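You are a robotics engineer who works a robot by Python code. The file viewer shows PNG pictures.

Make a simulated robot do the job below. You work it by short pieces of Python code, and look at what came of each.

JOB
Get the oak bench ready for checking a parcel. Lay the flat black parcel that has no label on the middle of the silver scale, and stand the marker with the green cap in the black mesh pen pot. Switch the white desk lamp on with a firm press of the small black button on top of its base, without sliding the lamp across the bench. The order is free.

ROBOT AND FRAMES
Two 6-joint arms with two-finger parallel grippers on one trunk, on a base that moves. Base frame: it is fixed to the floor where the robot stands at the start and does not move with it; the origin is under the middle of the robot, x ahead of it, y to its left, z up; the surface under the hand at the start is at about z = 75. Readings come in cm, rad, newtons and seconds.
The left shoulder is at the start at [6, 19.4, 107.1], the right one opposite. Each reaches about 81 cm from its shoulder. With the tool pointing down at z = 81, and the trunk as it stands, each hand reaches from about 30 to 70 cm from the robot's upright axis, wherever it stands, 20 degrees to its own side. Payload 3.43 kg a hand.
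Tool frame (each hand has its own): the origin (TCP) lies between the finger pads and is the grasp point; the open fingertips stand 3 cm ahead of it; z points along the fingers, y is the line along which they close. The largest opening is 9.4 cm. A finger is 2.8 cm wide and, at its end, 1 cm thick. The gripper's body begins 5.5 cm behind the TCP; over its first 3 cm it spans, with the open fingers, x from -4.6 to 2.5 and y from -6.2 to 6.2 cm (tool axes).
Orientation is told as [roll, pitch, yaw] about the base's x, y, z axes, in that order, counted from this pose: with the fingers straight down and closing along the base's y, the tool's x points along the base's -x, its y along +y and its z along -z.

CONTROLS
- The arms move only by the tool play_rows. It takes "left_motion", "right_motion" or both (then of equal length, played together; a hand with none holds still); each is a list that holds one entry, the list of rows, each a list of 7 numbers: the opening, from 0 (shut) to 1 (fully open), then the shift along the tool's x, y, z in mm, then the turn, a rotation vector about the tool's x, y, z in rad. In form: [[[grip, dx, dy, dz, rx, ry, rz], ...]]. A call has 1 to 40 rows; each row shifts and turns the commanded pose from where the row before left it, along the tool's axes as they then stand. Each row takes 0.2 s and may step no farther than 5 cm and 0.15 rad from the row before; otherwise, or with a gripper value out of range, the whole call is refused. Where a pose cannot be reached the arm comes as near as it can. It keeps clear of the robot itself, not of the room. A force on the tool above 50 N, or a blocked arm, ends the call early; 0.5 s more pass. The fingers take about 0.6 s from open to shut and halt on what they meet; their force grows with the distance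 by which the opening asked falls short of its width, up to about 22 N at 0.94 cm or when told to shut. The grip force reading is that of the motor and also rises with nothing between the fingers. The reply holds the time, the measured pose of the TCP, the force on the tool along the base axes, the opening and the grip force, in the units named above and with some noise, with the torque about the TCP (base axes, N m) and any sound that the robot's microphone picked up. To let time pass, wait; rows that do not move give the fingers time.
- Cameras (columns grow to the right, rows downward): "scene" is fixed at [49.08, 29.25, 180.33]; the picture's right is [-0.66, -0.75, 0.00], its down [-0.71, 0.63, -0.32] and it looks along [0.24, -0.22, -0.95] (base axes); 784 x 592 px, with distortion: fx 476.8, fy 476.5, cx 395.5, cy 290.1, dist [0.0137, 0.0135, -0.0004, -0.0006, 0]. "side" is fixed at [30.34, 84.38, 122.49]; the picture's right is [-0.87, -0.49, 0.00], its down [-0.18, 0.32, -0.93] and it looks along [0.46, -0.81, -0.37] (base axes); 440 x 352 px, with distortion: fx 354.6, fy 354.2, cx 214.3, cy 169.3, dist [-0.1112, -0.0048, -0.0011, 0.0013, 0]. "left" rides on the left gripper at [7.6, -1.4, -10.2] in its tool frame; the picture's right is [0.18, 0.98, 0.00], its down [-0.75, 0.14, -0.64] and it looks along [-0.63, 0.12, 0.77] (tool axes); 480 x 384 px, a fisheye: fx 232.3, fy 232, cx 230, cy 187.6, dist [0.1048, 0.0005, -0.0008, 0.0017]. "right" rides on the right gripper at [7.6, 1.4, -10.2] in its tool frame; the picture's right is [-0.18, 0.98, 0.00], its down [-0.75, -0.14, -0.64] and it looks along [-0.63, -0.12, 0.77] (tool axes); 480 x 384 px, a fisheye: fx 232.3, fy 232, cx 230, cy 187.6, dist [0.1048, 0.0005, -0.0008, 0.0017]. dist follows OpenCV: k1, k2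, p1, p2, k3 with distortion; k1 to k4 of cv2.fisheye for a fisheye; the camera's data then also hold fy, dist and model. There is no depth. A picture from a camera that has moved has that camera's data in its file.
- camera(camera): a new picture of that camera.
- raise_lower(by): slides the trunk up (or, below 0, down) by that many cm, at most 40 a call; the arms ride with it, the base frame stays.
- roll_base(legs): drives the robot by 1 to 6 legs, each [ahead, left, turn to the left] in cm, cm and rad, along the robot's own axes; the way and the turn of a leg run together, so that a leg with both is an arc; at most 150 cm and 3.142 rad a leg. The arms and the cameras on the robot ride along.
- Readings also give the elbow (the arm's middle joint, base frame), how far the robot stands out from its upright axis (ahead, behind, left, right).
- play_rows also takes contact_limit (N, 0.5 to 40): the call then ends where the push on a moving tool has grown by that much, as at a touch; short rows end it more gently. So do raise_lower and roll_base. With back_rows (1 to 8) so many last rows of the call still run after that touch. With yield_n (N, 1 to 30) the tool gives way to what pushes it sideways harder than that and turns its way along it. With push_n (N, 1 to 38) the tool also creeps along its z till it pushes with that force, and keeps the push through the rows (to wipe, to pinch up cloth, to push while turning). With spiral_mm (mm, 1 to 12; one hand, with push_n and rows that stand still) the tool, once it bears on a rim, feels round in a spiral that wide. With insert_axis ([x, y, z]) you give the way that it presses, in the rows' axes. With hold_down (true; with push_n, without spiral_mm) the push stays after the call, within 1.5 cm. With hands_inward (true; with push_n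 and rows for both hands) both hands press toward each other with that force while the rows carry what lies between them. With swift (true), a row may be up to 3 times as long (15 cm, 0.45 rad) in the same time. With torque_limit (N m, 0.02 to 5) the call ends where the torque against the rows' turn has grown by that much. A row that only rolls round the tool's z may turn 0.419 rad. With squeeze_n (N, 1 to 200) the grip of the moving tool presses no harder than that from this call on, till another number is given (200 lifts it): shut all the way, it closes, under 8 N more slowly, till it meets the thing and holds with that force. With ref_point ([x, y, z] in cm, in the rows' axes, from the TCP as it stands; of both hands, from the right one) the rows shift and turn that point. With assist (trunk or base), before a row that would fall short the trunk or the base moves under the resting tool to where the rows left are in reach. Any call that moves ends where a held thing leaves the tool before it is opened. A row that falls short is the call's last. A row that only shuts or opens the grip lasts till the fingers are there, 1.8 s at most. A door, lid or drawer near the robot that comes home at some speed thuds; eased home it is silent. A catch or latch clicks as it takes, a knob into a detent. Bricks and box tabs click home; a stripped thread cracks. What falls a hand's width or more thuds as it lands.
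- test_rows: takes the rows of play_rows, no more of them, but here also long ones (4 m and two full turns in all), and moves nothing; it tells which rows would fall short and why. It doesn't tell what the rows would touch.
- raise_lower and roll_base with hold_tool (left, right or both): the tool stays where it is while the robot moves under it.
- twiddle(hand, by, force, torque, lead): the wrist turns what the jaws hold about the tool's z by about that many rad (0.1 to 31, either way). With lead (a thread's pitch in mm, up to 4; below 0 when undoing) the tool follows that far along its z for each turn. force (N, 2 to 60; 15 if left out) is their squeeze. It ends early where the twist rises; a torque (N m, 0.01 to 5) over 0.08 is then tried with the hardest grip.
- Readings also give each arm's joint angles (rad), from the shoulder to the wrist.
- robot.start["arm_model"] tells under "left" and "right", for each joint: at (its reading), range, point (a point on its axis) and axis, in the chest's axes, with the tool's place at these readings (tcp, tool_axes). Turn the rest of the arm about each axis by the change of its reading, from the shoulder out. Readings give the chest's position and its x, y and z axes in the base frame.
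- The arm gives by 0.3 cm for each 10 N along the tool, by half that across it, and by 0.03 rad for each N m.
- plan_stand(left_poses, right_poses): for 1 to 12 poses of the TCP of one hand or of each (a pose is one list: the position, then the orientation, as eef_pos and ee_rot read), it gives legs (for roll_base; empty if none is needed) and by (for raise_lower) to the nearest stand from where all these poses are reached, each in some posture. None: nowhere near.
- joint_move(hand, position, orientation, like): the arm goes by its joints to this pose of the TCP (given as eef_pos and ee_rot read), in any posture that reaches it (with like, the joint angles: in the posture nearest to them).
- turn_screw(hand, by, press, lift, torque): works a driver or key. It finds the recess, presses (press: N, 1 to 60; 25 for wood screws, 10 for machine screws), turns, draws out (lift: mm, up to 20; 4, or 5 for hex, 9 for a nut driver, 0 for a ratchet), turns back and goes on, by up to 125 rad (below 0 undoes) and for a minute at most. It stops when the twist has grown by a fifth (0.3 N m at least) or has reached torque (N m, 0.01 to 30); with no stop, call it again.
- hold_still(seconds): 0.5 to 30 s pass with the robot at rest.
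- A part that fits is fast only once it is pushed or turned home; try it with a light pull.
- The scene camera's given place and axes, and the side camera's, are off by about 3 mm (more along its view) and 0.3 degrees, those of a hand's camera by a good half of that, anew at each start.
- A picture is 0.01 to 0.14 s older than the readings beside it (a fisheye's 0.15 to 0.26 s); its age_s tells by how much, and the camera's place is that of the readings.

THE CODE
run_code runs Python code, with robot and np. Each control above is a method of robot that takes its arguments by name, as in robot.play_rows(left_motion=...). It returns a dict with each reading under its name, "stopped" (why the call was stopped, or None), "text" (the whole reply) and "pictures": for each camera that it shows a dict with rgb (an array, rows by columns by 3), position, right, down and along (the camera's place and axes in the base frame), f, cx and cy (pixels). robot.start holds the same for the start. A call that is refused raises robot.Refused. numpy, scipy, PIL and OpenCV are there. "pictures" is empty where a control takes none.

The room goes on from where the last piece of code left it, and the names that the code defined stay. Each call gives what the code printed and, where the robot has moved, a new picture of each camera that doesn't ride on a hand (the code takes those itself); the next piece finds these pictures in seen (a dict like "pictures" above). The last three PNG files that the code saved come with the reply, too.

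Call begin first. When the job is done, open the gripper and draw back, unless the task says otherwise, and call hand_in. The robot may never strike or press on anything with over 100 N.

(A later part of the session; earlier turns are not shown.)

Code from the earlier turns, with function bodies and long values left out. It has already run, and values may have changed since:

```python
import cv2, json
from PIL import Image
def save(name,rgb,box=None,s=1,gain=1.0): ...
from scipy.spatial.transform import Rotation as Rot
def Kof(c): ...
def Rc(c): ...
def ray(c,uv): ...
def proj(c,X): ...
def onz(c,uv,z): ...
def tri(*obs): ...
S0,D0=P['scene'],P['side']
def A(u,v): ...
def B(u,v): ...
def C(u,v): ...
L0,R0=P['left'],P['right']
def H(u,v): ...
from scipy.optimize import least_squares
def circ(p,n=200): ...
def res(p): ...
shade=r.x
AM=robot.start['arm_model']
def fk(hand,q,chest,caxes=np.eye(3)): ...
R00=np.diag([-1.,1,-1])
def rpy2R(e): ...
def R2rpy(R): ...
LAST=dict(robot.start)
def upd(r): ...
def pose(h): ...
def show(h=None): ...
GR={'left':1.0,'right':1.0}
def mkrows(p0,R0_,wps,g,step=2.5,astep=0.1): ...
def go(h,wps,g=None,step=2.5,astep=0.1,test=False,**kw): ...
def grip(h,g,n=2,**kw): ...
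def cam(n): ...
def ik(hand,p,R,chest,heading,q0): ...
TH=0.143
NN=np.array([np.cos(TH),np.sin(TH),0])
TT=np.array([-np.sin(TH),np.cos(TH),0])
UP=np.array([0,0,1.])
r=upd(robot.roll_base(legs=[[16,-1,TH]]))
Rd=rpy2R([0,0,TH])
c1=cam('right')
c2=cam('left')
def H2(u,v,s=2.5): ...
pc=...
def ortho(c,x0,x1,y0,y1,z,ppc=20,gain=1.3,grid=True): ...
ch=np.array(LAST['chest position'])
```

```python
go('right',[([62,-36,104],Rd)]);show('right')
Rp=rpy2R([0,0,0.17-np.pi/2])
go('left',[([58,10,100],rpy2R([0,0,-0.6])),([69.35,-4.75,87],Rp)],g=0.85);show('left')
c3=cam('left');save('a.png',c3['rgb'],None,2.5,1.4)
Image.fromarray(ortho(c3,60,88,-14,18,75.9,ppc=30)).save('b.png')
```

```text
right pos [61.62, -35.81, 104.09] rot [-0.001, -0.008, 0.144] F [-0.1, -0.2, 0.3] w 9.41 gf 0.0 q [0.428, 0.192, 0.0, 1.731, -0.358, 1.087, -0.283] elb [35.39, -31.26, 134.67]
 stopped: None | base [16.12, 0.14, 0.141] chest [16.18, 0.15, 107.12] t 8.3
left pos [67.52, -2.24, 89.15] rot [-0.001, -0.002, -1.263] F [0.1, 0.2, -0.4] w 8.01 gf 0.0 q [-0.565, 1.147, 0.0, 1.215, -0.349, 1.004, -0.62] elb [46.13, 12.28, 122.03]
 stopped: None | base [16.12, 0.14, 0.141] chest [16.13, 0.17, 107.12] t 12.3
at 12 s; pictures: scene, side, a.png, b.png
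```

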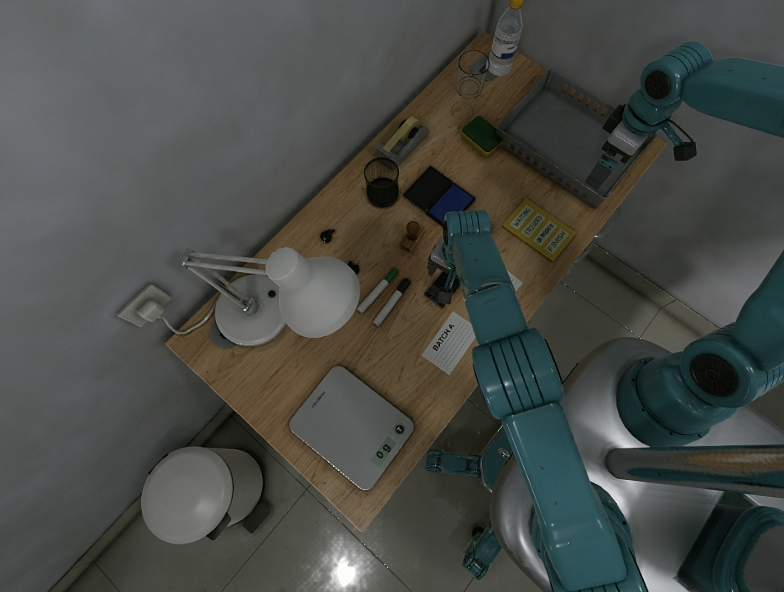

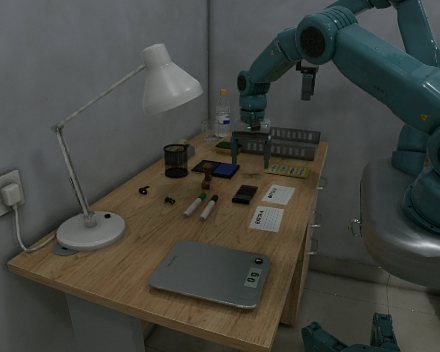

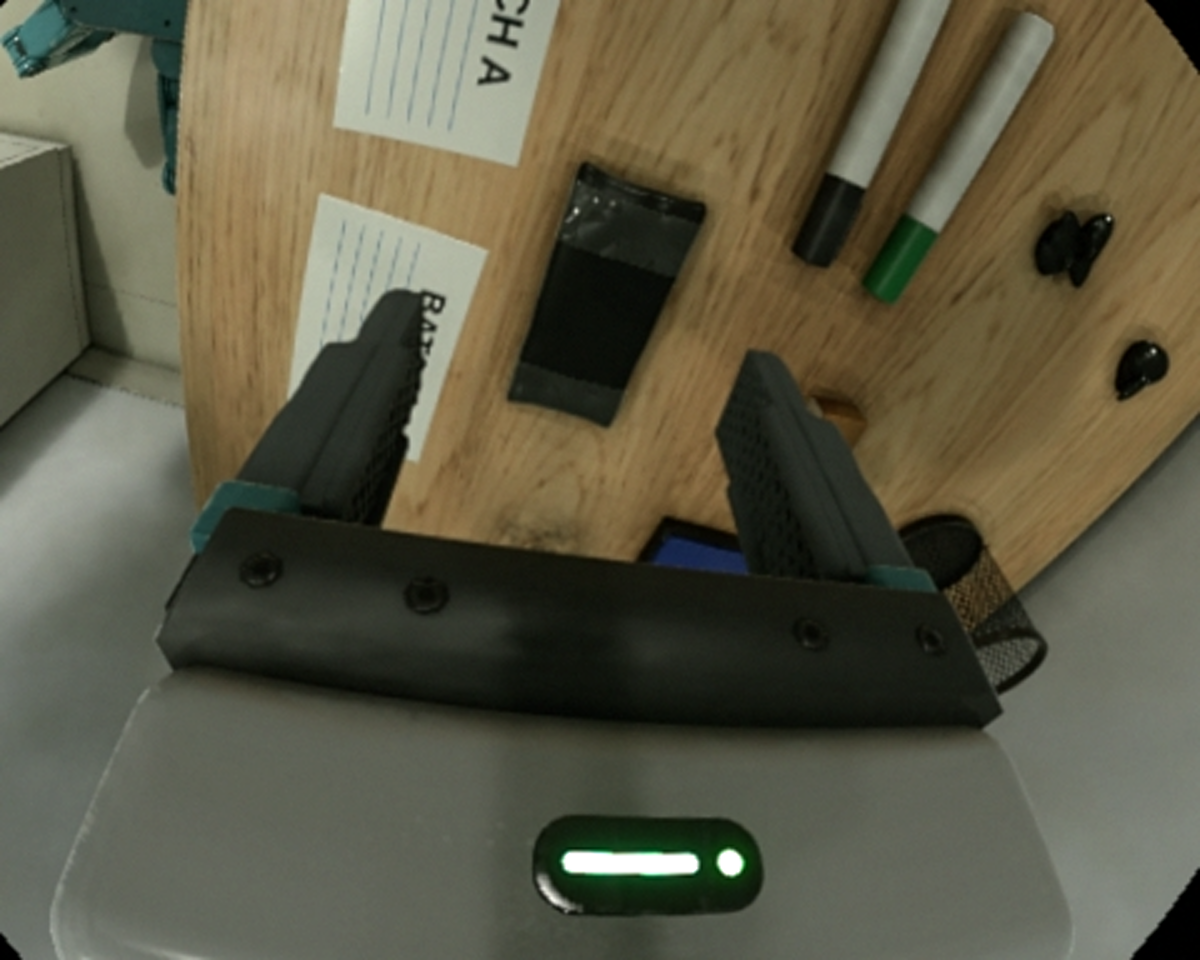

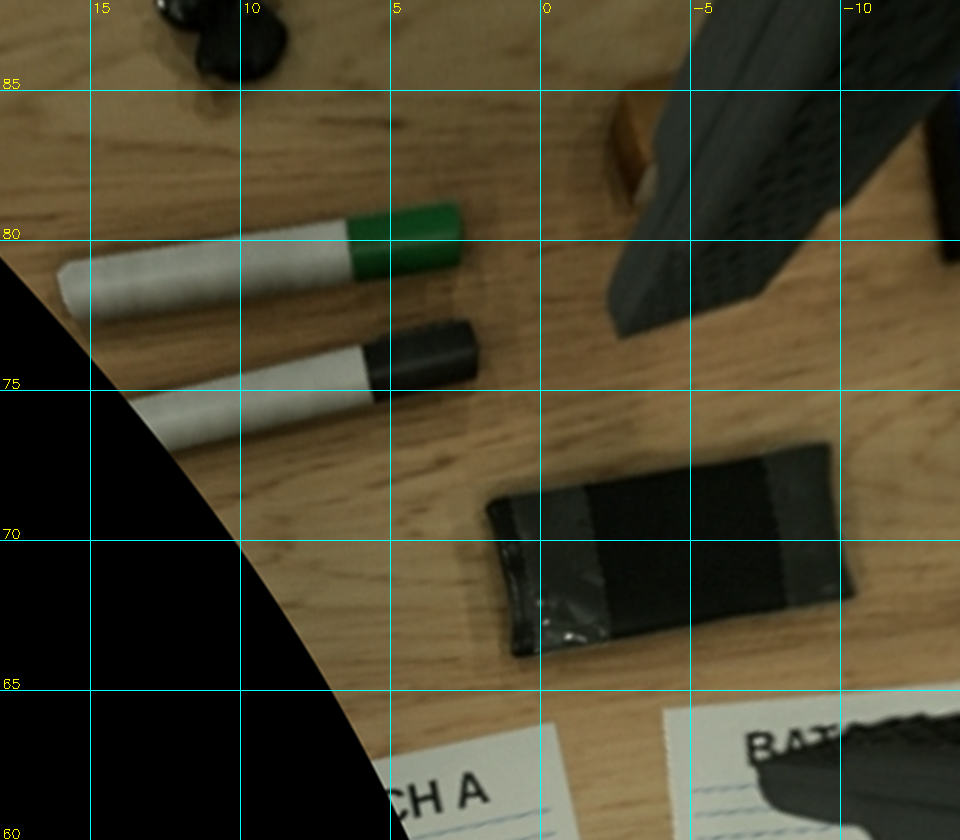

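```python
print(LAST['text'])
r=go('left',[([69.5,-4.5,87],Rp),([69.5,-4.5,78.3],Rp)],test=True)
print(r.keys())
```

```text
time: 12.3
left_eef_pos: [67.52, -2.24, 89.15]
left_ee_rot: [-0.001, -0.002, -1.263]
left_ft_force: [0.1, 0.2, -0.4]
left_ft_torque: [0.0, 0.0, -0.01]
left_grip_width: 8.01
left_gripper_force: 0.0
left_joint angles: [-0.565, 1.147, 0.0, 1.215, -0.349, 1.004, -0.62]
left_elbow: [46.13, 12.28, 122.03]
left hand out of reach, approached as far as the arm can: row 17 (row 17: the arm would meet the robot's body; short by 1.5 cm and 0.052 rad)
right_eef_pos: [61.63, -35.99, 103.95]
right_ee_rot: [-0.003, -0.01, 0.142]
right_ft_force: [-0.3, -0.2, -1.0]
right_ft_torque: [-0.01, -0.02, 0.01]
right_grip_width: 9.41
right_gripper_force: 0.0
right_joint angles: [0.428, 0.192, 0.0, 1.733, -0.36, 1.087, -0.281]
right_elbow: [35.39, -31.26, 134.67]
left joints allow a turn about the tool's z of: [2.269, -3.491]
trunk travel left (down, up): [-50.0, 9.0]
robot x, y, heading: [16.12, 0.14, 0.141]
stands out: [56.2, 30.3, 35.4, 48.4]
chest position: [16.13, 0.17, 107.12]
chest axes: [[0.9897, 0.1433, 0.0004], [-0.1433, 0.9897, -0.0002], [-0.0004, 0.0002, 1.0]]
6 left hand would fall short: row 1, 2, 3, 6 (row 1: the arm would meet the robot's body; short by 1.9 cm and 0.07 rad; no clear posture reaches the last pose from here; it does with the base 0.0 cm ahead and -10.0 to the left; it does with the tool turned by [-0.157, -0.209, 0.0] rad about the base axes; with assist the robot looks for a place from which the rows are in reach)
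dict_keys(['stopped', 'text', 'left hand would fall short', 'pictures'])
at 12 s; pictures: scene, side
```

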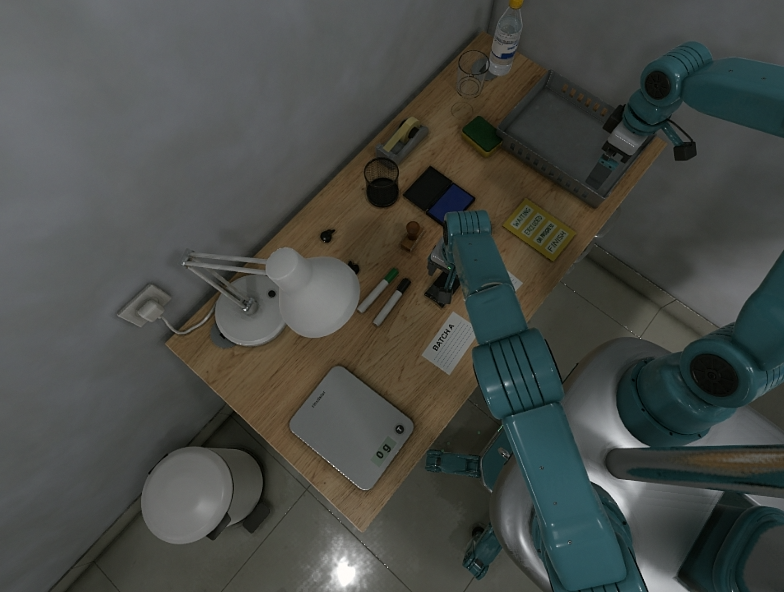

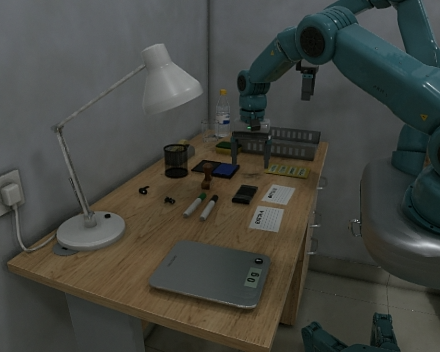

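```python
def go(h,wps,g=None,step=2.5,astep=0.1,test=False,**kw):
    if g is not None and not test: GR[h]=g
    rows=mkrows(*pose(h),wps,GR[h],step,astep)
    if test:
        r=robot.test_rows(**{h+'_motion':[rows]});print(len(rows),r['text']);return r
    for i in range(0,len(rows),40):
        r=upd(robot.play_rows(**{h+'_motion':[rows[i:i+40]]},**kw))
        if r['stopped'] or 'out of reach' in r['text']:
            print('!!',r['stopped'],[l for l in r['text'].split('\n') if 'reach' in l]);break
    for l in r['text'].split('\n'):
        if any(w in l.lower() for w in('sound','click','thud','heard','micro')): print('>>',l)
    return r
print('cabinet',onz(S0,(735,360),0),onz(S0,(700,400),0))
go('left',[([66,0,93],None)])
r=upd(robot.roll_base(legs=[[0,-12,0]]));show()
r=go('left',[([69.5,-4.5,87],Rp),([69.5,-4.5,78.3],Rp),([69.5,-4.5,86],Rp),([57,8,87],Rp),([59.3,32.5,86],Rp),([59.3,32.5,80],Rp)],test=True)
```

```text
cabinet [-10.45 -89.18   0.  ] [-10.92 -67.3    0.  ]
left pos [67.83, -12.19, 93.06] rot [-0.001, -0.002, -1.263] F [-0.3, 0.3, 0.0] w 8.01 gf 0.0 q [-0.564, 1.009, 0.0, 1.337, -0.347, 1.016, -0.627] elb [46.55, 2.02, 125.65]
right pos [63.29, -47.85, 104.05] rot [-0.003, -0.008, 0.142] F [0.1, 0.6, 0.0] w 9.41 gf 0.0 q [0.428, 0.192, 0.0, 1.731, -0.36, 1.087, -0.281] elb [37.1, -43.29, 134.58]
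 stopped: None | base [17.92, -12.09, 0.139] chest [17.8, -11.78, 107.11] t 16.1
33 every row is in reach
at 16 s; pictures: scene, side
```

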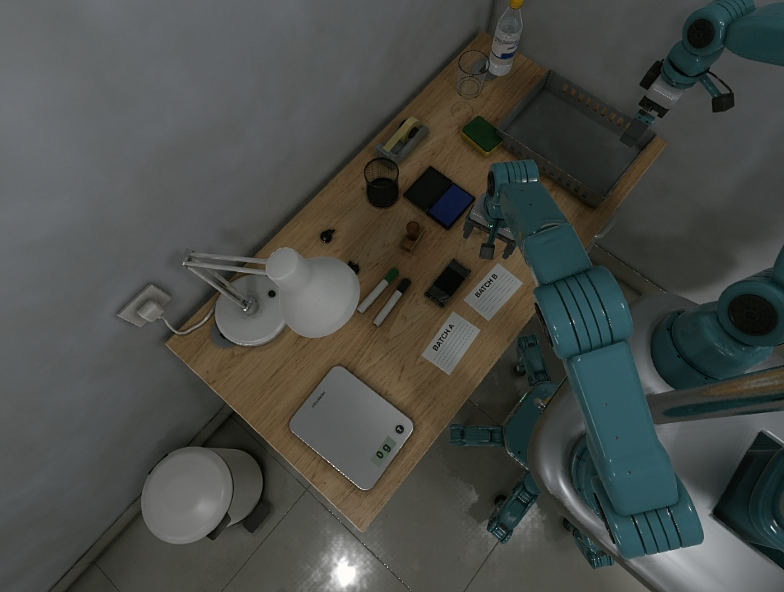

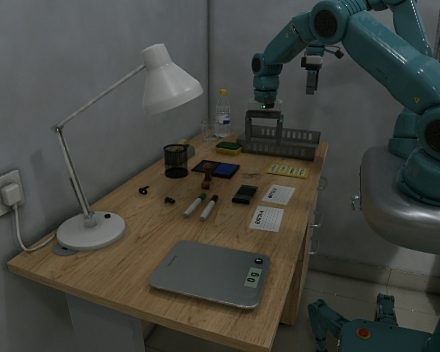

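```python
go('left',[([69.5,-4.5,88],Rp),([69.5,-4.5,82],Rp)]);show('left')
c4=cam('left');save('a.png',c4['rgb'],None,2.5,1.4)
Image.fromarray(ortho(c4,60,88,-14,12,76.2,ppc=30)).save('b.png')
```

```text
left pos [69.72, -4.63, 81.84] rot [0.002, 0.002, -1.397] F [-0.5, 0.7, 0.4] w 8.01 gf 0.2 q [-0.349, 1.141, 0.0, 1.4, -0.478, 0.782, -0.82] elb [50.25, 5.98, 119.84]
 stopped: None | base [17.92, -12.11, 0.139] chest [17.89, -11.85, 107.16] t 17.9
at 18 s; pictures: scene, side, a.png, b.png
```

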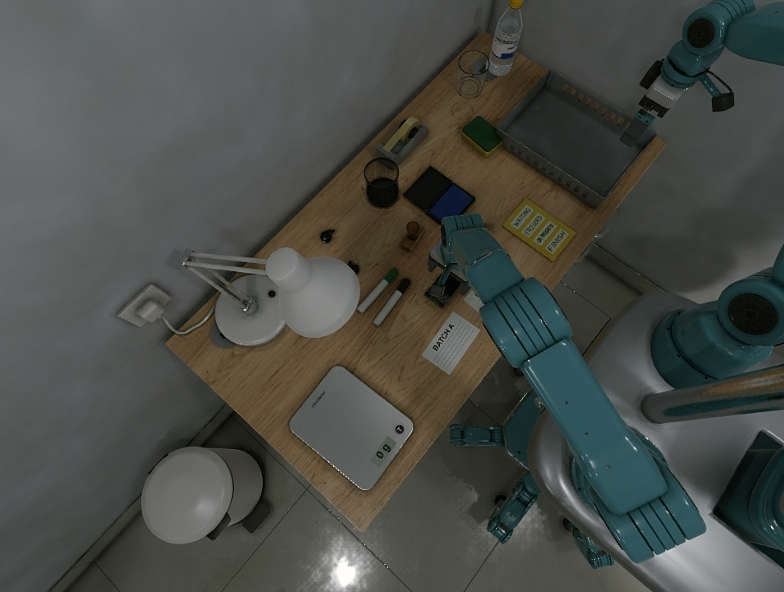

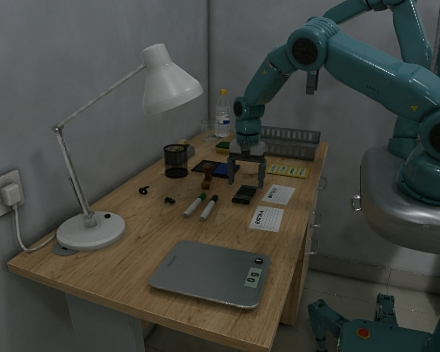

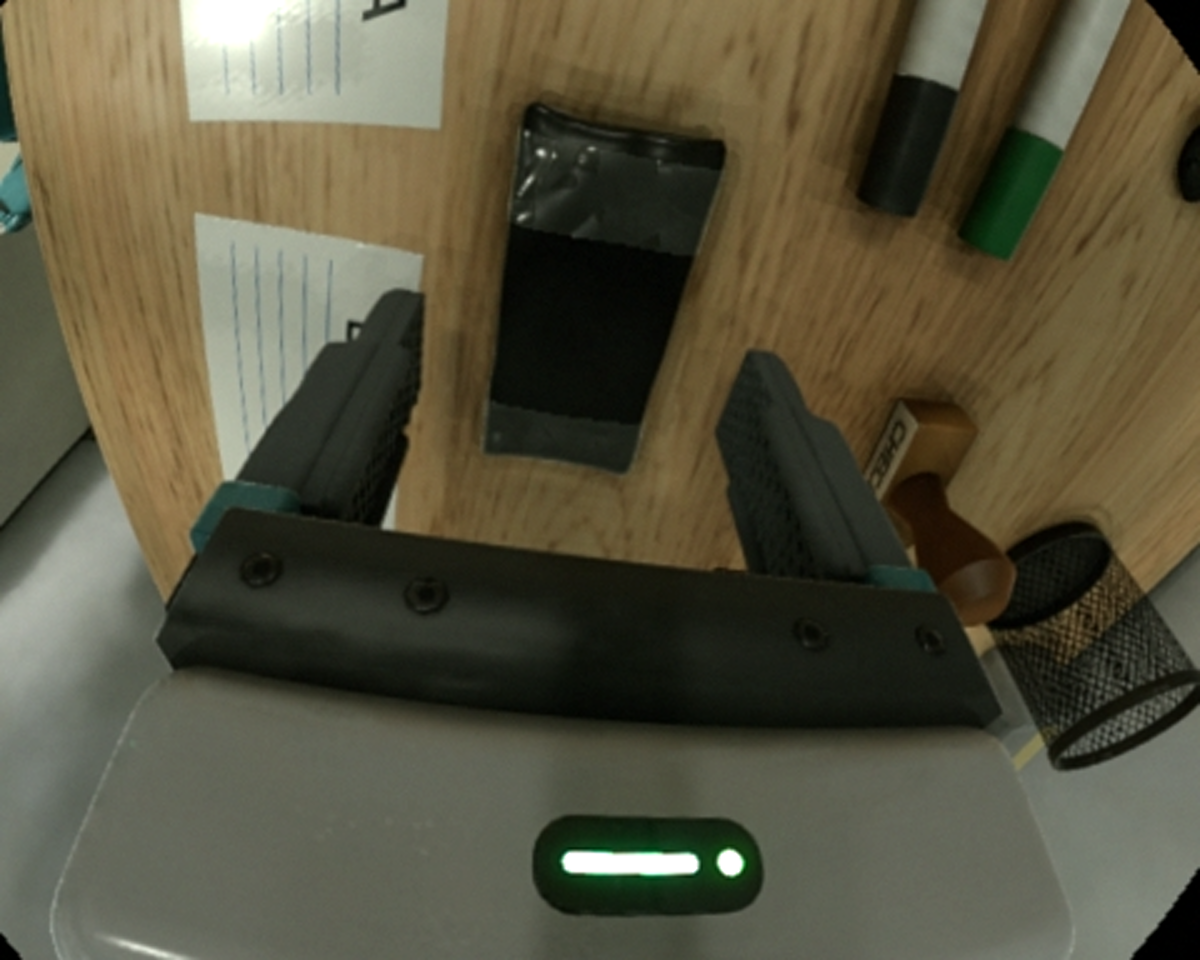

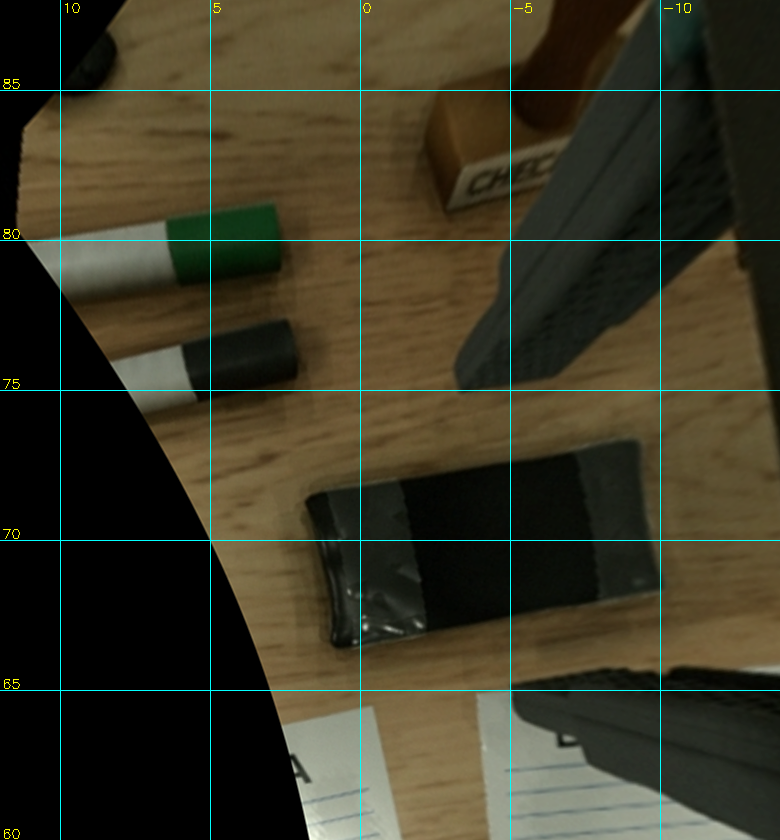

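```python
p,R=pose('left')
print('tips',proj(c4,[p+R@[x,y,3] for y in(-4,4) for x in (1.4,0,-1.4)])*2.5)
go('left',[([69.75,-4.45,79.3],Rp)])
go('left',[([69.75,-4.45,77.6],Rp)],step=0.25,contact_limit=3);show('left')
p,R=pose('left');ztouch=p[2]
go('left',[([69.75,-4.45,ztouch+0.25],Rp)]);show('left')
grip('left',0,3,squeeze_n=12);show('left')
c5=cam('left');save('a.png',c5['rgb'],None,2.5,1.4)
```

```text
tips [[423.59 300.34]
 [421.39 350.18]
 [419.86 395.33]
 [737.17 353.52]
 [719.88 397.99]
 [703.82 438.47]]
!! stopped in row 7 (left hand): the force on the tool changed by as much as was asked; the commanded pose now lies on the row's line, as far along as the tool got []
left pos [69.69, -4.43, 78.0] rot [0.003, 0.001, -1.398] F [0.2, 0.0, -0.9] w 8.01 gf 0.0 q [-0.319, 1.227, 0.0, 1.367, -0.513, 0.73, -0.805] elb [51.13, 5.83, 117.31]
 stopped: stopped in row 7 (left hand): the force on the tool changed by as much as was asked; the commanded pose now lies on the row's line, as far along as the tool got | base [17.92, -12.11, 0.139] chest [17.86, -11.83, 107.15] t 20.8
left pos [69.9, -4.35, 78.19] rot [0.004, 0.001, -1.398] F [-0.4, 0.2, 0.5] w 8.01 gf 0.0 q [-0.319, 1.225, 0.0, 1.361, -0.511, 0.735, -0.808] elb [51.13, 5.95, 117.56]
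 stopped: None | base [17.92, -12.11, 0.139] chest [17.86, -11.83, 107.16] t 21.4
left pos [69.87, -4.38, 78.19] rot [-0.001, -0.002, -1.398] F [-0.6, -0.6, -0.3] w 5.26 gf 10.5 q [-0.319, 1.223, 0.0, 1.361, -0.504, 0.737, -0.815] elb [51.19, 5.99, 117.58]
 stopped: None | base [17.92, -12.11, 0.139] chest [17.87, -11.82, 107.16] t 23.1
at 23 s; pictures: scene, side, a.png
```

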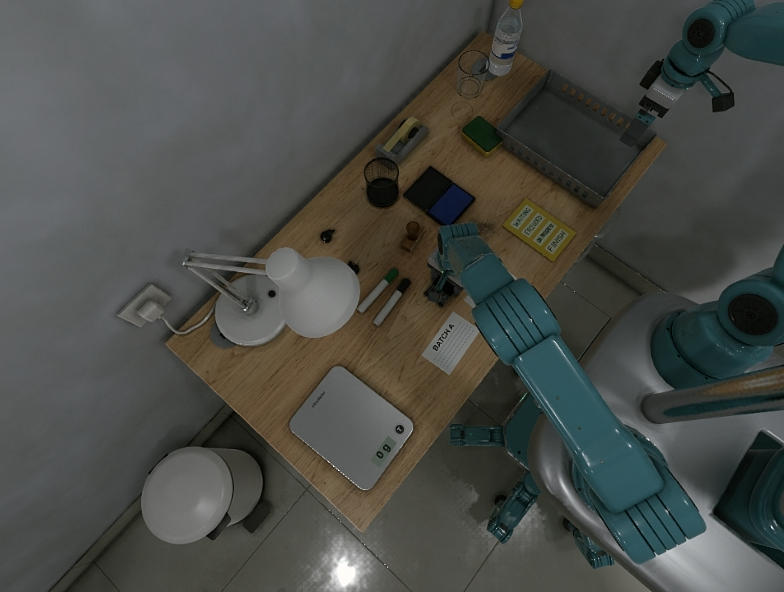

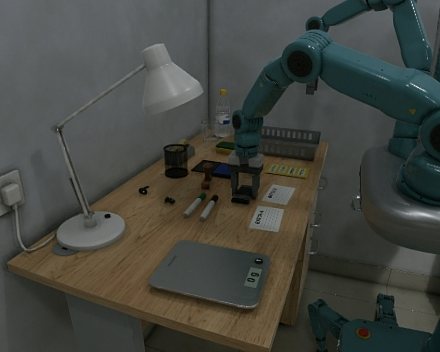

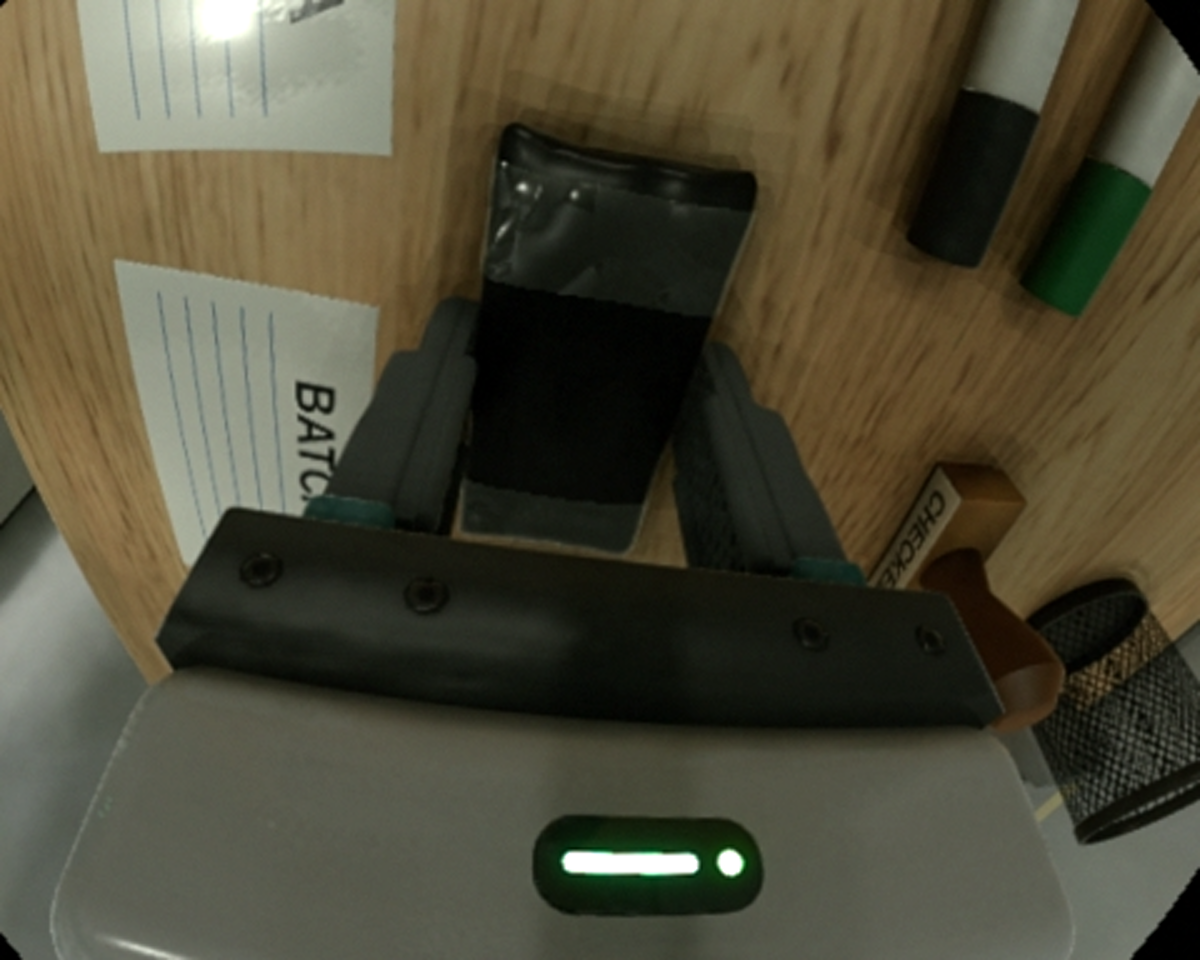

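```python
go('left',[([69.8,-4.4,84],Rp)],step=1.2);show('left')
go('left',[([56.5,6,84.5],Rp),([56.5,26,84.5],Rp),([59.3,32.5,83],Rp)],step=2);show('left')
c6=cam('left');save('a.png',c6['rgb'],None,2.5,1.2)
Image.fromarray(ortho(c6,45,75,20,46,76.6,ppc=30,gain=1.1)).save('b.png')
```

```text
left pos [69.72, -4.53, 84.1] rot [-0.005, 0.005, -1.407] F [0.6, 0.2, -0.7] w 5.26 gf 10.4 q [-0.361, 1.101, 0.0, 1.396, -0.452, 0.833, -0.85] elb [49.52, 6.24, 121.12]
 stopped: None | base [17.92, -12.11, 0.139] chest [17.85, -11.83, 107.16] t 24.6
left pos [59.14, 32.5, 83.01] rot [0.0, 0.002, -1.398] F [0.3, 0.0, -0.2] w 5.26 gf 10.2 q [0.429, 0.73, 0.0, 1.676, -0.538, 0.658, -1.553] elb [40.13, 27.59, 124.08]
 stopped: None | base [17.92, -12.12, 0.139] chest [17.85, -11.85, 107.16] t 29.6
at 30 s; pictures: scene, side, a.png, b.png
```

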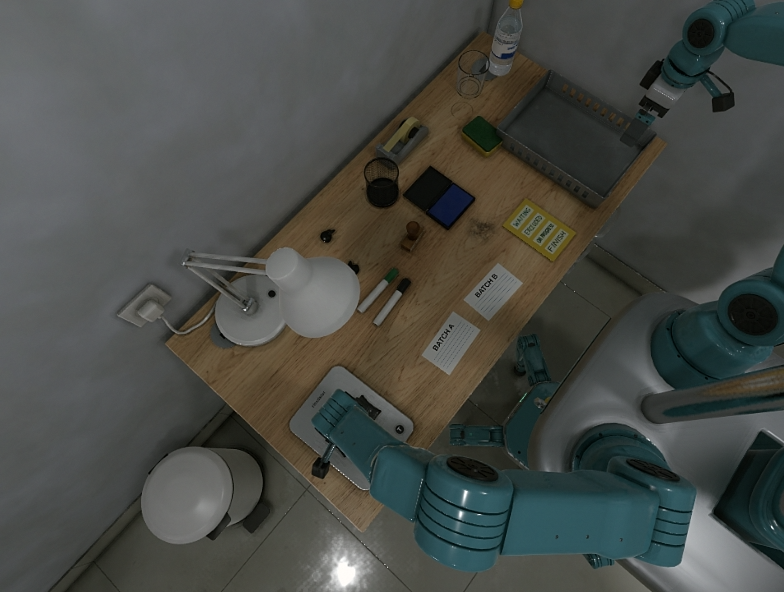

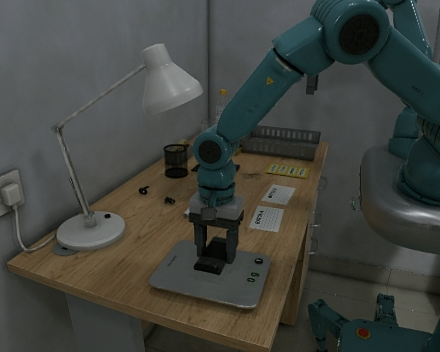

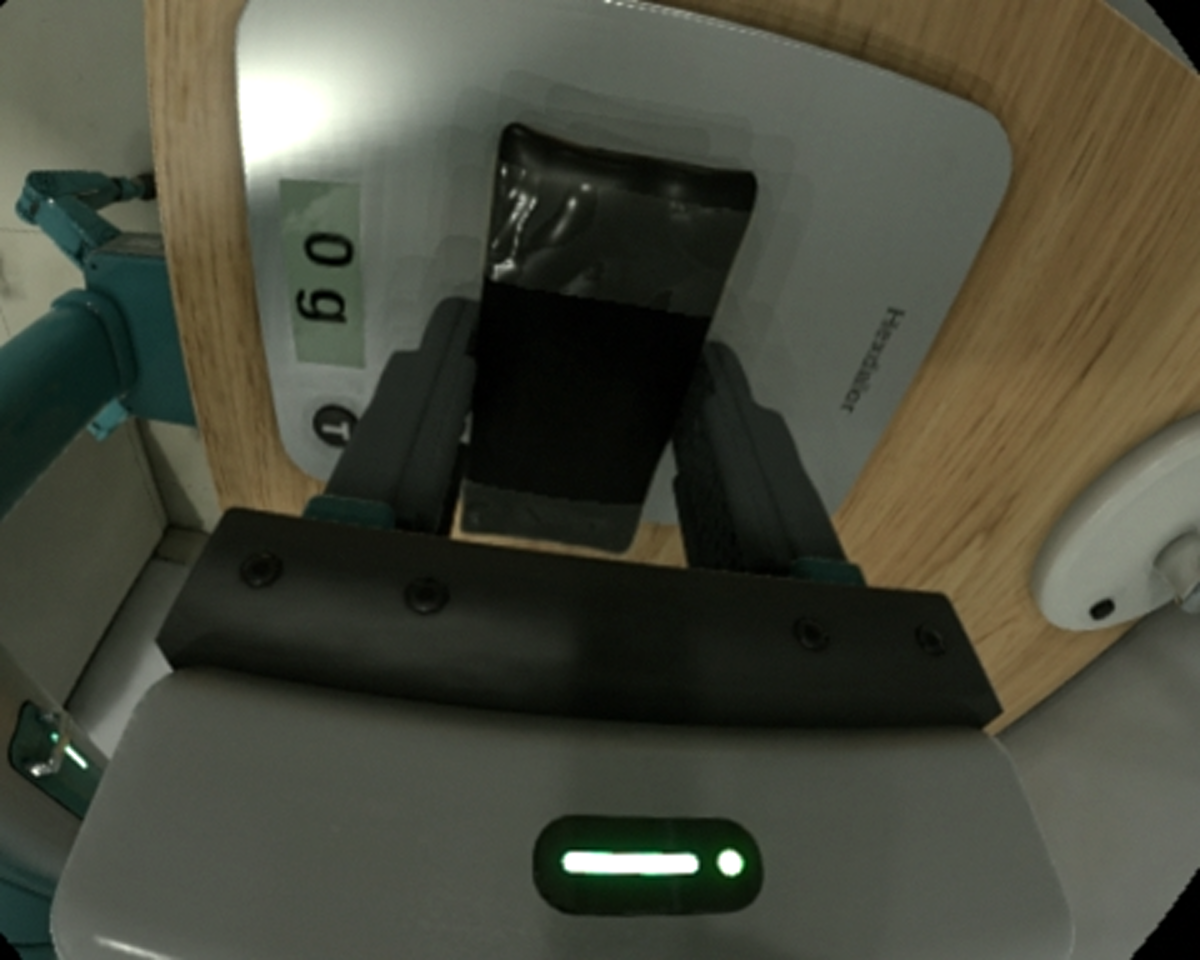

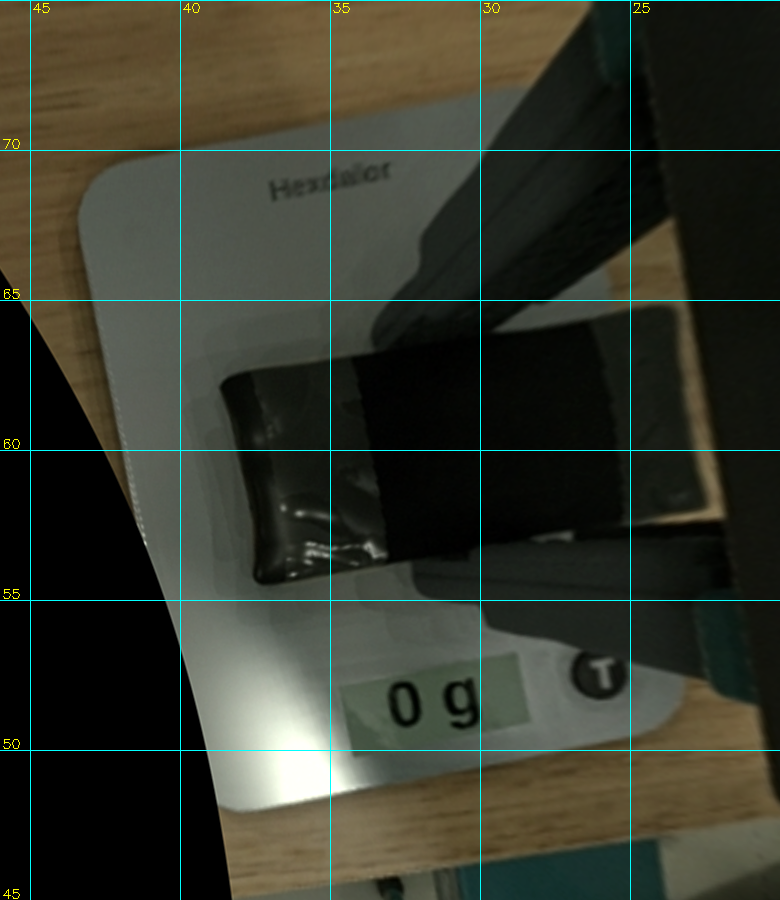

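```python
go('left',[([59.8,32.85,80.8],Rp)],step=1)
go('left',[([59.8,32.85,79.0],Rp)],step=0.2,contact_limit=2.5);show('left')
if LAST['stopped']:
    grip('left',0.72,3);show('left')
    p,R=pose('left')
    go('left',[(p+[0,0,7],Rp)],step=1.5);show('left')
c7=cam('left');save('a.png',c7['rgb'],None,2.5,1.2)
```

```text
!! stopped in row 6 (left hand): the force on the tool changed by as much as was asked; the commanded pose now lies on the row's line, as far along as the tool got []
left pos [59.84, 32.76, 80.08] rot [0.004, -0.001, -1.399] F [0.1, 0.3, 0.5] w 5.26 gf 10.1 q [0.445, 0.808, 0.0, 1.63, -0.557, 0.621, -1.545] elb [41.22, 28.12, 121.55]
 stopped: stopped in row 6 (left hand): the force on the tool changed by as much as was asked; the commanded pose now lies on the row's line, as far along as the tool got | base [17.92, -12.11, 0.139] chest [17.85, -11.85, 107.15] t 32.4
left pos [59.76, 32.9, 80.02] rot [0.004, -0.003, -1.399] F [0.3, -0.8, 0.3] w 6.73 gf 0.1 q [0.447, 0.81, 0.0, 1.627, -0.555, 0.623, -1.548] elb [41.53, 28.42, 121.75]
 stopped: None | base [17.92, -12.11, 0.139] chest [17.86, -11.83, 107.16] t 33.4
left pos [59.88, 32.94, 86.84] rot [-0.008, 0.003, -1.399] F [-0.5, -1.1, 0.2] w 6.73 gf 0.0 q [0.396, 0.663, 0.0, 1.639, -0.48, 0.766, -1.6] elb [39.4, 26.99, 125.7]
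 stopped: None | base [17.92, -12.11, 0.139] chest [17.88, -11.84, 107.16] t 34.8
at 35 s; pictures: scene, side, a.png
```

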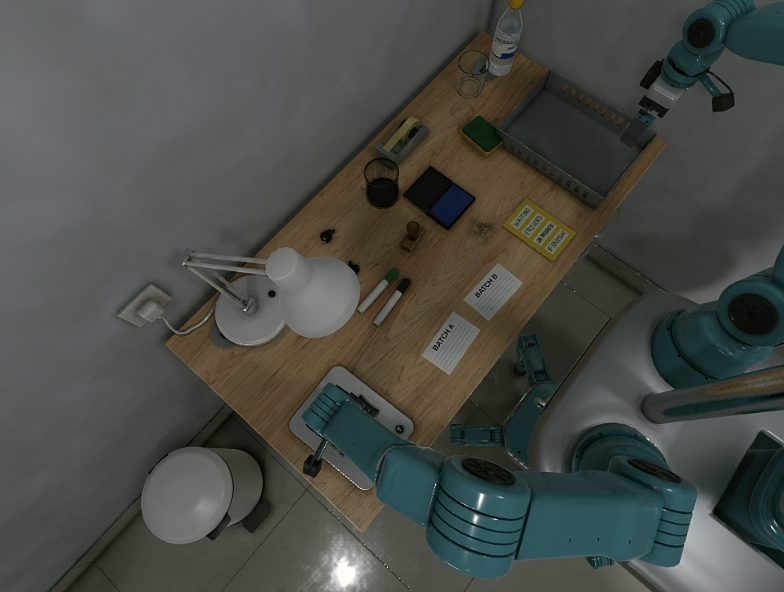

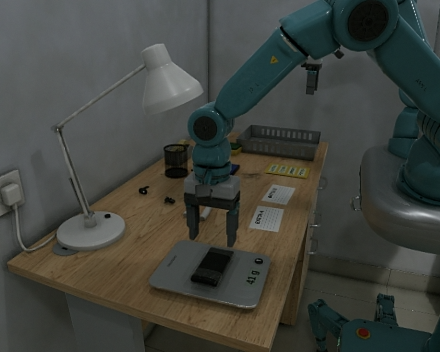

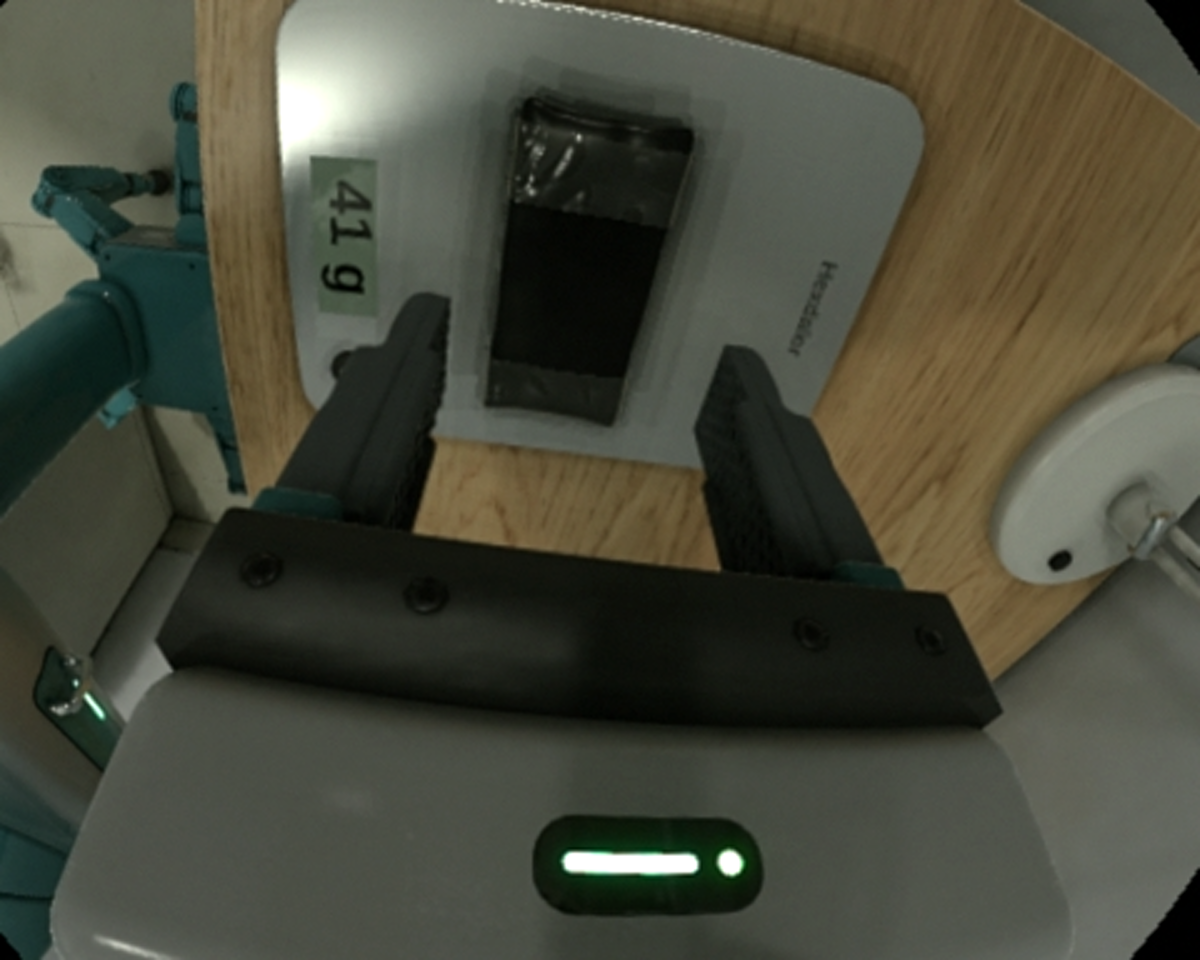

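```python
go('left',[([54,30,96],None),([47,22,106],rpy2R([0,0,-0.5]))],g=1.0);show('left')
print('legs',[np.array([X@NN,X@TT,X[2]]) for X in (onz(S0,(450,435),12),onz(S0,(523,338),12),onz(S0,(493,538),12))], 'robot',np.array([17.92,-12.11,0])@NN,np.array([17.92,-12.11,0])@TT)
print('cap end',tri((c3,H2(881,291)),(c4,H2(988,243)),(c5,H2(1053,294))))
print('cap/barrel top',tri((c3,H2(922,222)),(c4,H2(1037,138)),(c5,H2(1122,170))))
print('button',tri((c6,H2(1103,609)),(c7,H2(1061,560)),(S0,B(487,294)),(D0,C(376,650)),(R0,H(798,394))))
print('button',tri((c6,H2(1103,609)),(c7,H2(1061,560)),(S0,B(487,294))))
# pot rim
rimS=[A(*p) for p in [(258,165),(275,128),(325,110),(372,126),(394,165),(378,202),(325,222),(275,204)]]
rimD=[C(*p) for p in [(574,413),(590,403),(615,400),(645,404),(656,412),(640,423),(612,427),(585,422)]]
rim4=[H2(*p) for p in [(1053,755),(1075,722),(1130,690),(1180,676),(1170,722),(1120,752),(1070,765)]]
def ring(p,n=400):
    t=np.linspace(0,2*np.pi,n);return np.c_[p[0]+p[3]*np.cos(t),p[1]+p[3]*np.sin(t),np.full(n,p[2])]
def fitring(obs,p0):
    def f(p):
        X=ring(p);o=[]
        for c,L in obs:
            a=proj(c,X);o+=[np.min(np.linalg.norm(a-q,axis=1)) for q in L]
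        return o
    r=least_squares(f,p0);return r.x,np.array(r.fun)
print(fitring([(S0,rimS),(D0,rimD)],[98,-9,84.7,3.7]))
print(fitring([(S0,rimS),(D0,rimD),(c4,rim4)],[98,-9,84.7,3.7]))
def toolR(az,tilt,flip=False):
    # tool tilted by tilt from straight down toward azimuth az; camera on the lower side unless flip
    R=Rot.from_euler('z',az).as_matrix()@Rot.from_euler('y',-tilt).as_matrix()@R00
    return R@np.diag([-1.,-1,1]) if flip else R
SH=circ(shade,60);ax=np.array([shade[3],shade[4],-1.]);ax/=np.linalg.norm(ax)
def seg(a,b,n=15): return np.linspace(a,b,n)
LAMP=np.vstack([SH,SH-ax*2,seg(np.array([94.6,33.3,80]),np.array([98.6,35.3,102])),seg(np.array([98.6,35.3,102]),np.array([80,25.5,116]))])
def clear(pts,tcp):
    fa=np.vstack([seg(pts[3],pts[4]),seg(pts[4],pts[5])]);tl=seg(pts[5],tcp)[:11]
    return [round(float(np.min(np.linalg.norm(a[:,None]-LAMP[None],axis=2))),1) for a in (fa,tl)]
for n,t,zc in [(23,0,107),(23,3,107),(24,3,100)]:
    ch=n*NN+t*TT+UP*zc;print('---',n,t,zc)
    for name,p,R,q0 in [('grasp',np.array([80,4,78.5]),toolR(0.135+np.pi/2,0.35,True),[-.4,1.3,0,.8,-.5,1,-1.2]),
        ('pot',np.array([97,-9.5,88]),toolR(0.45,0.96),[0,1,0,1.2,0,.3,0])]+[
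        ('btn%.1f %.1f'%(az,ti),np.array([94.5,28,78])-3*toolR(az,ti)[:,2],toolR(az,ti),[-.4,1.3,0,.8,-.5,.5,0]) for az in(.7,.9) for ti in(.7,.8,.9)]:
        q,e,pts=ik('right',p,R,ch,TH,q0);print(name,q,round(e,2),clear(pts,p))
```

```text
left pos [46.75, 21.81, 106.16] rot [0.003, -0.006, -0.506] F [-0.4, 0.5, -0.1] w 9.4 gf 0.0 q [0.093, -0.079, 0.0, 2.143, -0.4, 1.07, -0.552] elb [20.35, 19.55, 137.18]
 stopped: None | base [17.92, -12.11, 0.139] chest [17.88, -11.83, 107.16] t 38.2
legs [array([42.59,  5.45, 12.  ]), array([ 43.19, -37.92,  12.  ]), array([13.13, 21.09, 12.  ])] robot 16.01125496745591 -14.540227452385968
cap end (array([80.25,  2.98, 76.01]), [0.03, 0.06, 0.03])
cap/barrel top (array([79.53,  6.36, 76.17]), [0.06, 0.09, 0.04])
button (array([94.4 , 27.86, 76.96]), [0.55, 0.36, 0.65, 0.33, 0.47])
button (array([94.05, 28.06, 77.24]), [0.43, 0.27, 0.69])
(array([97.85, -9.33, 84.66,  3.89]), array([0.38, 0.42, 0.67, 0.23, 0.81, 0.48, 0.41, 0.36, 1.75, 0.93, 0.44,
       0.21, 1.07, 0.25, 0.23, 0.26]))
(array([97.98, -9.23, 84.35,  4.01]), array([1.49, 0.81, 0.42, 0.26, 1.02, 0.12, 1.44, 1.75, 1.35, 1.47, 1.17,
       0.59, 0.39, 1.16, 0.81, 0.94, 2.97, 2.31, 3.01, 1.87, 1.66, 1.51,
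       0.72]))
--- 23 0 107
grasp [ 0.03  1.13  0.    1.42 -2.86 -0.55 -1.83] 3.16 [25.0, 25.2]
pot [ 0.21  1.01  0.    1.37 -1.06 -0.23  0.45] 0.0 [34.2, 34.3]
btn0.7 0.7 [-0.35  1.78  0.    0.23 -0.25  0.53 -0.14] 1.57 [11.2, 11.1]
btn0.7 0.8 [-0.34  1.8   0.    0.23 -0.21  0.44 -0.18] 0.43 [12.5, 11.3]
btn0.7 0.9 [-0.32  1.7   0.    0.52 -0.25  0.17 -0.14] 0.0 [12.9, 11.6]
btn0.9 0.7 [-0.31  1.77  0.    0.23  0.01  0.56 -0.55] 2.15 [11.8, 11.6]
btn0.9 0.8 [-0.29  1.79  0.    0.23  0.14  0.49 -0.67] 1.13 [13.2, 11.8]
btn0.9 0.9 [-0.26  1.81  0.    0.23  0.33  0.43 -0.86] 0.28 [14.8, 12.1]
--- 23 3 107
grasp [ 0.09  1.1   0.    1.44 -2.86 -0.56 -1.88] 3.21 [24.8, 25.2]
pot [ 0.27  1.    0.    1.33 -1.31 -0.25  0.67] 0.0 [34.0, 34.3]
btn0.7 0.7 [-0.3   1.77  0.    0.23 -0.2   0.56 -0.22] 0.57 [10.7, 10.8]
btn0.7 0.8 [-0.29  1.65  0.    0.53 -0.21  0.3  -0.21] 0.0 [10.8, 11.2]
btn0.7 0.9 [-0.27  1.6   0.    0.72 -0.13  0.07 -0.3 ] 0.0 [11.7, 11.6]
btn0.9 0.7 [-0.26  1.75  0.    0.23  0.05  0.61 -0.62] 1.27 [11.3, 11.3]
btn0.9 0.8 [-0.24  1.77  0.    0.23  0.18  0.54 -0.75] 0.27 [12.7, 11.6]
btn0.9 0.9 [-0.21  1.66  0.    0.53  0.55  0.32 -1.13] 0.0 [13.4, 12.0]
--- 24 3 100
grasp [ 0.05  0.92  0.    1.54 -2.86 -0.63 -1.83] 3.52 [25.3, 25.6]
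pot [ 0.23  0.83  0.    1.42  1.53  0.21 -2.14] 0.0 [34.1, 34.3]
btn0.7 0.7 [-0.35  1.48  0.    0.62 -0.28  0.5  -0.1 ] 0.0 [9.8, 10.7]
btn0.7 0.8 [-0.34  1.4   0.    0.83 -0.36  0.26 -0.03] 0.0 [10.6, 11.2]
btn0.7 0.9 [-0.32  1.37  0.    0.96 -0.72  0.06  0.33] 0.0 [11.7, 11.6]
btn0.9 0.7 [-0.3   1.56  0.    0.42  0.01  0.66 -0.55] 0.0 [11.0, 11.0]
btn0.9 0.8 [-0.28  1.44  0.    0.71  0.18  0.4  -0.72] 0.0 [11.9, 11.6]
btn0.9 0.9 [-0.26  1.4   0.    0.85  0.6   0.24 -1.15] 0.0 [13.2, 12.0]
at 38 s; pictures: scene, side
```

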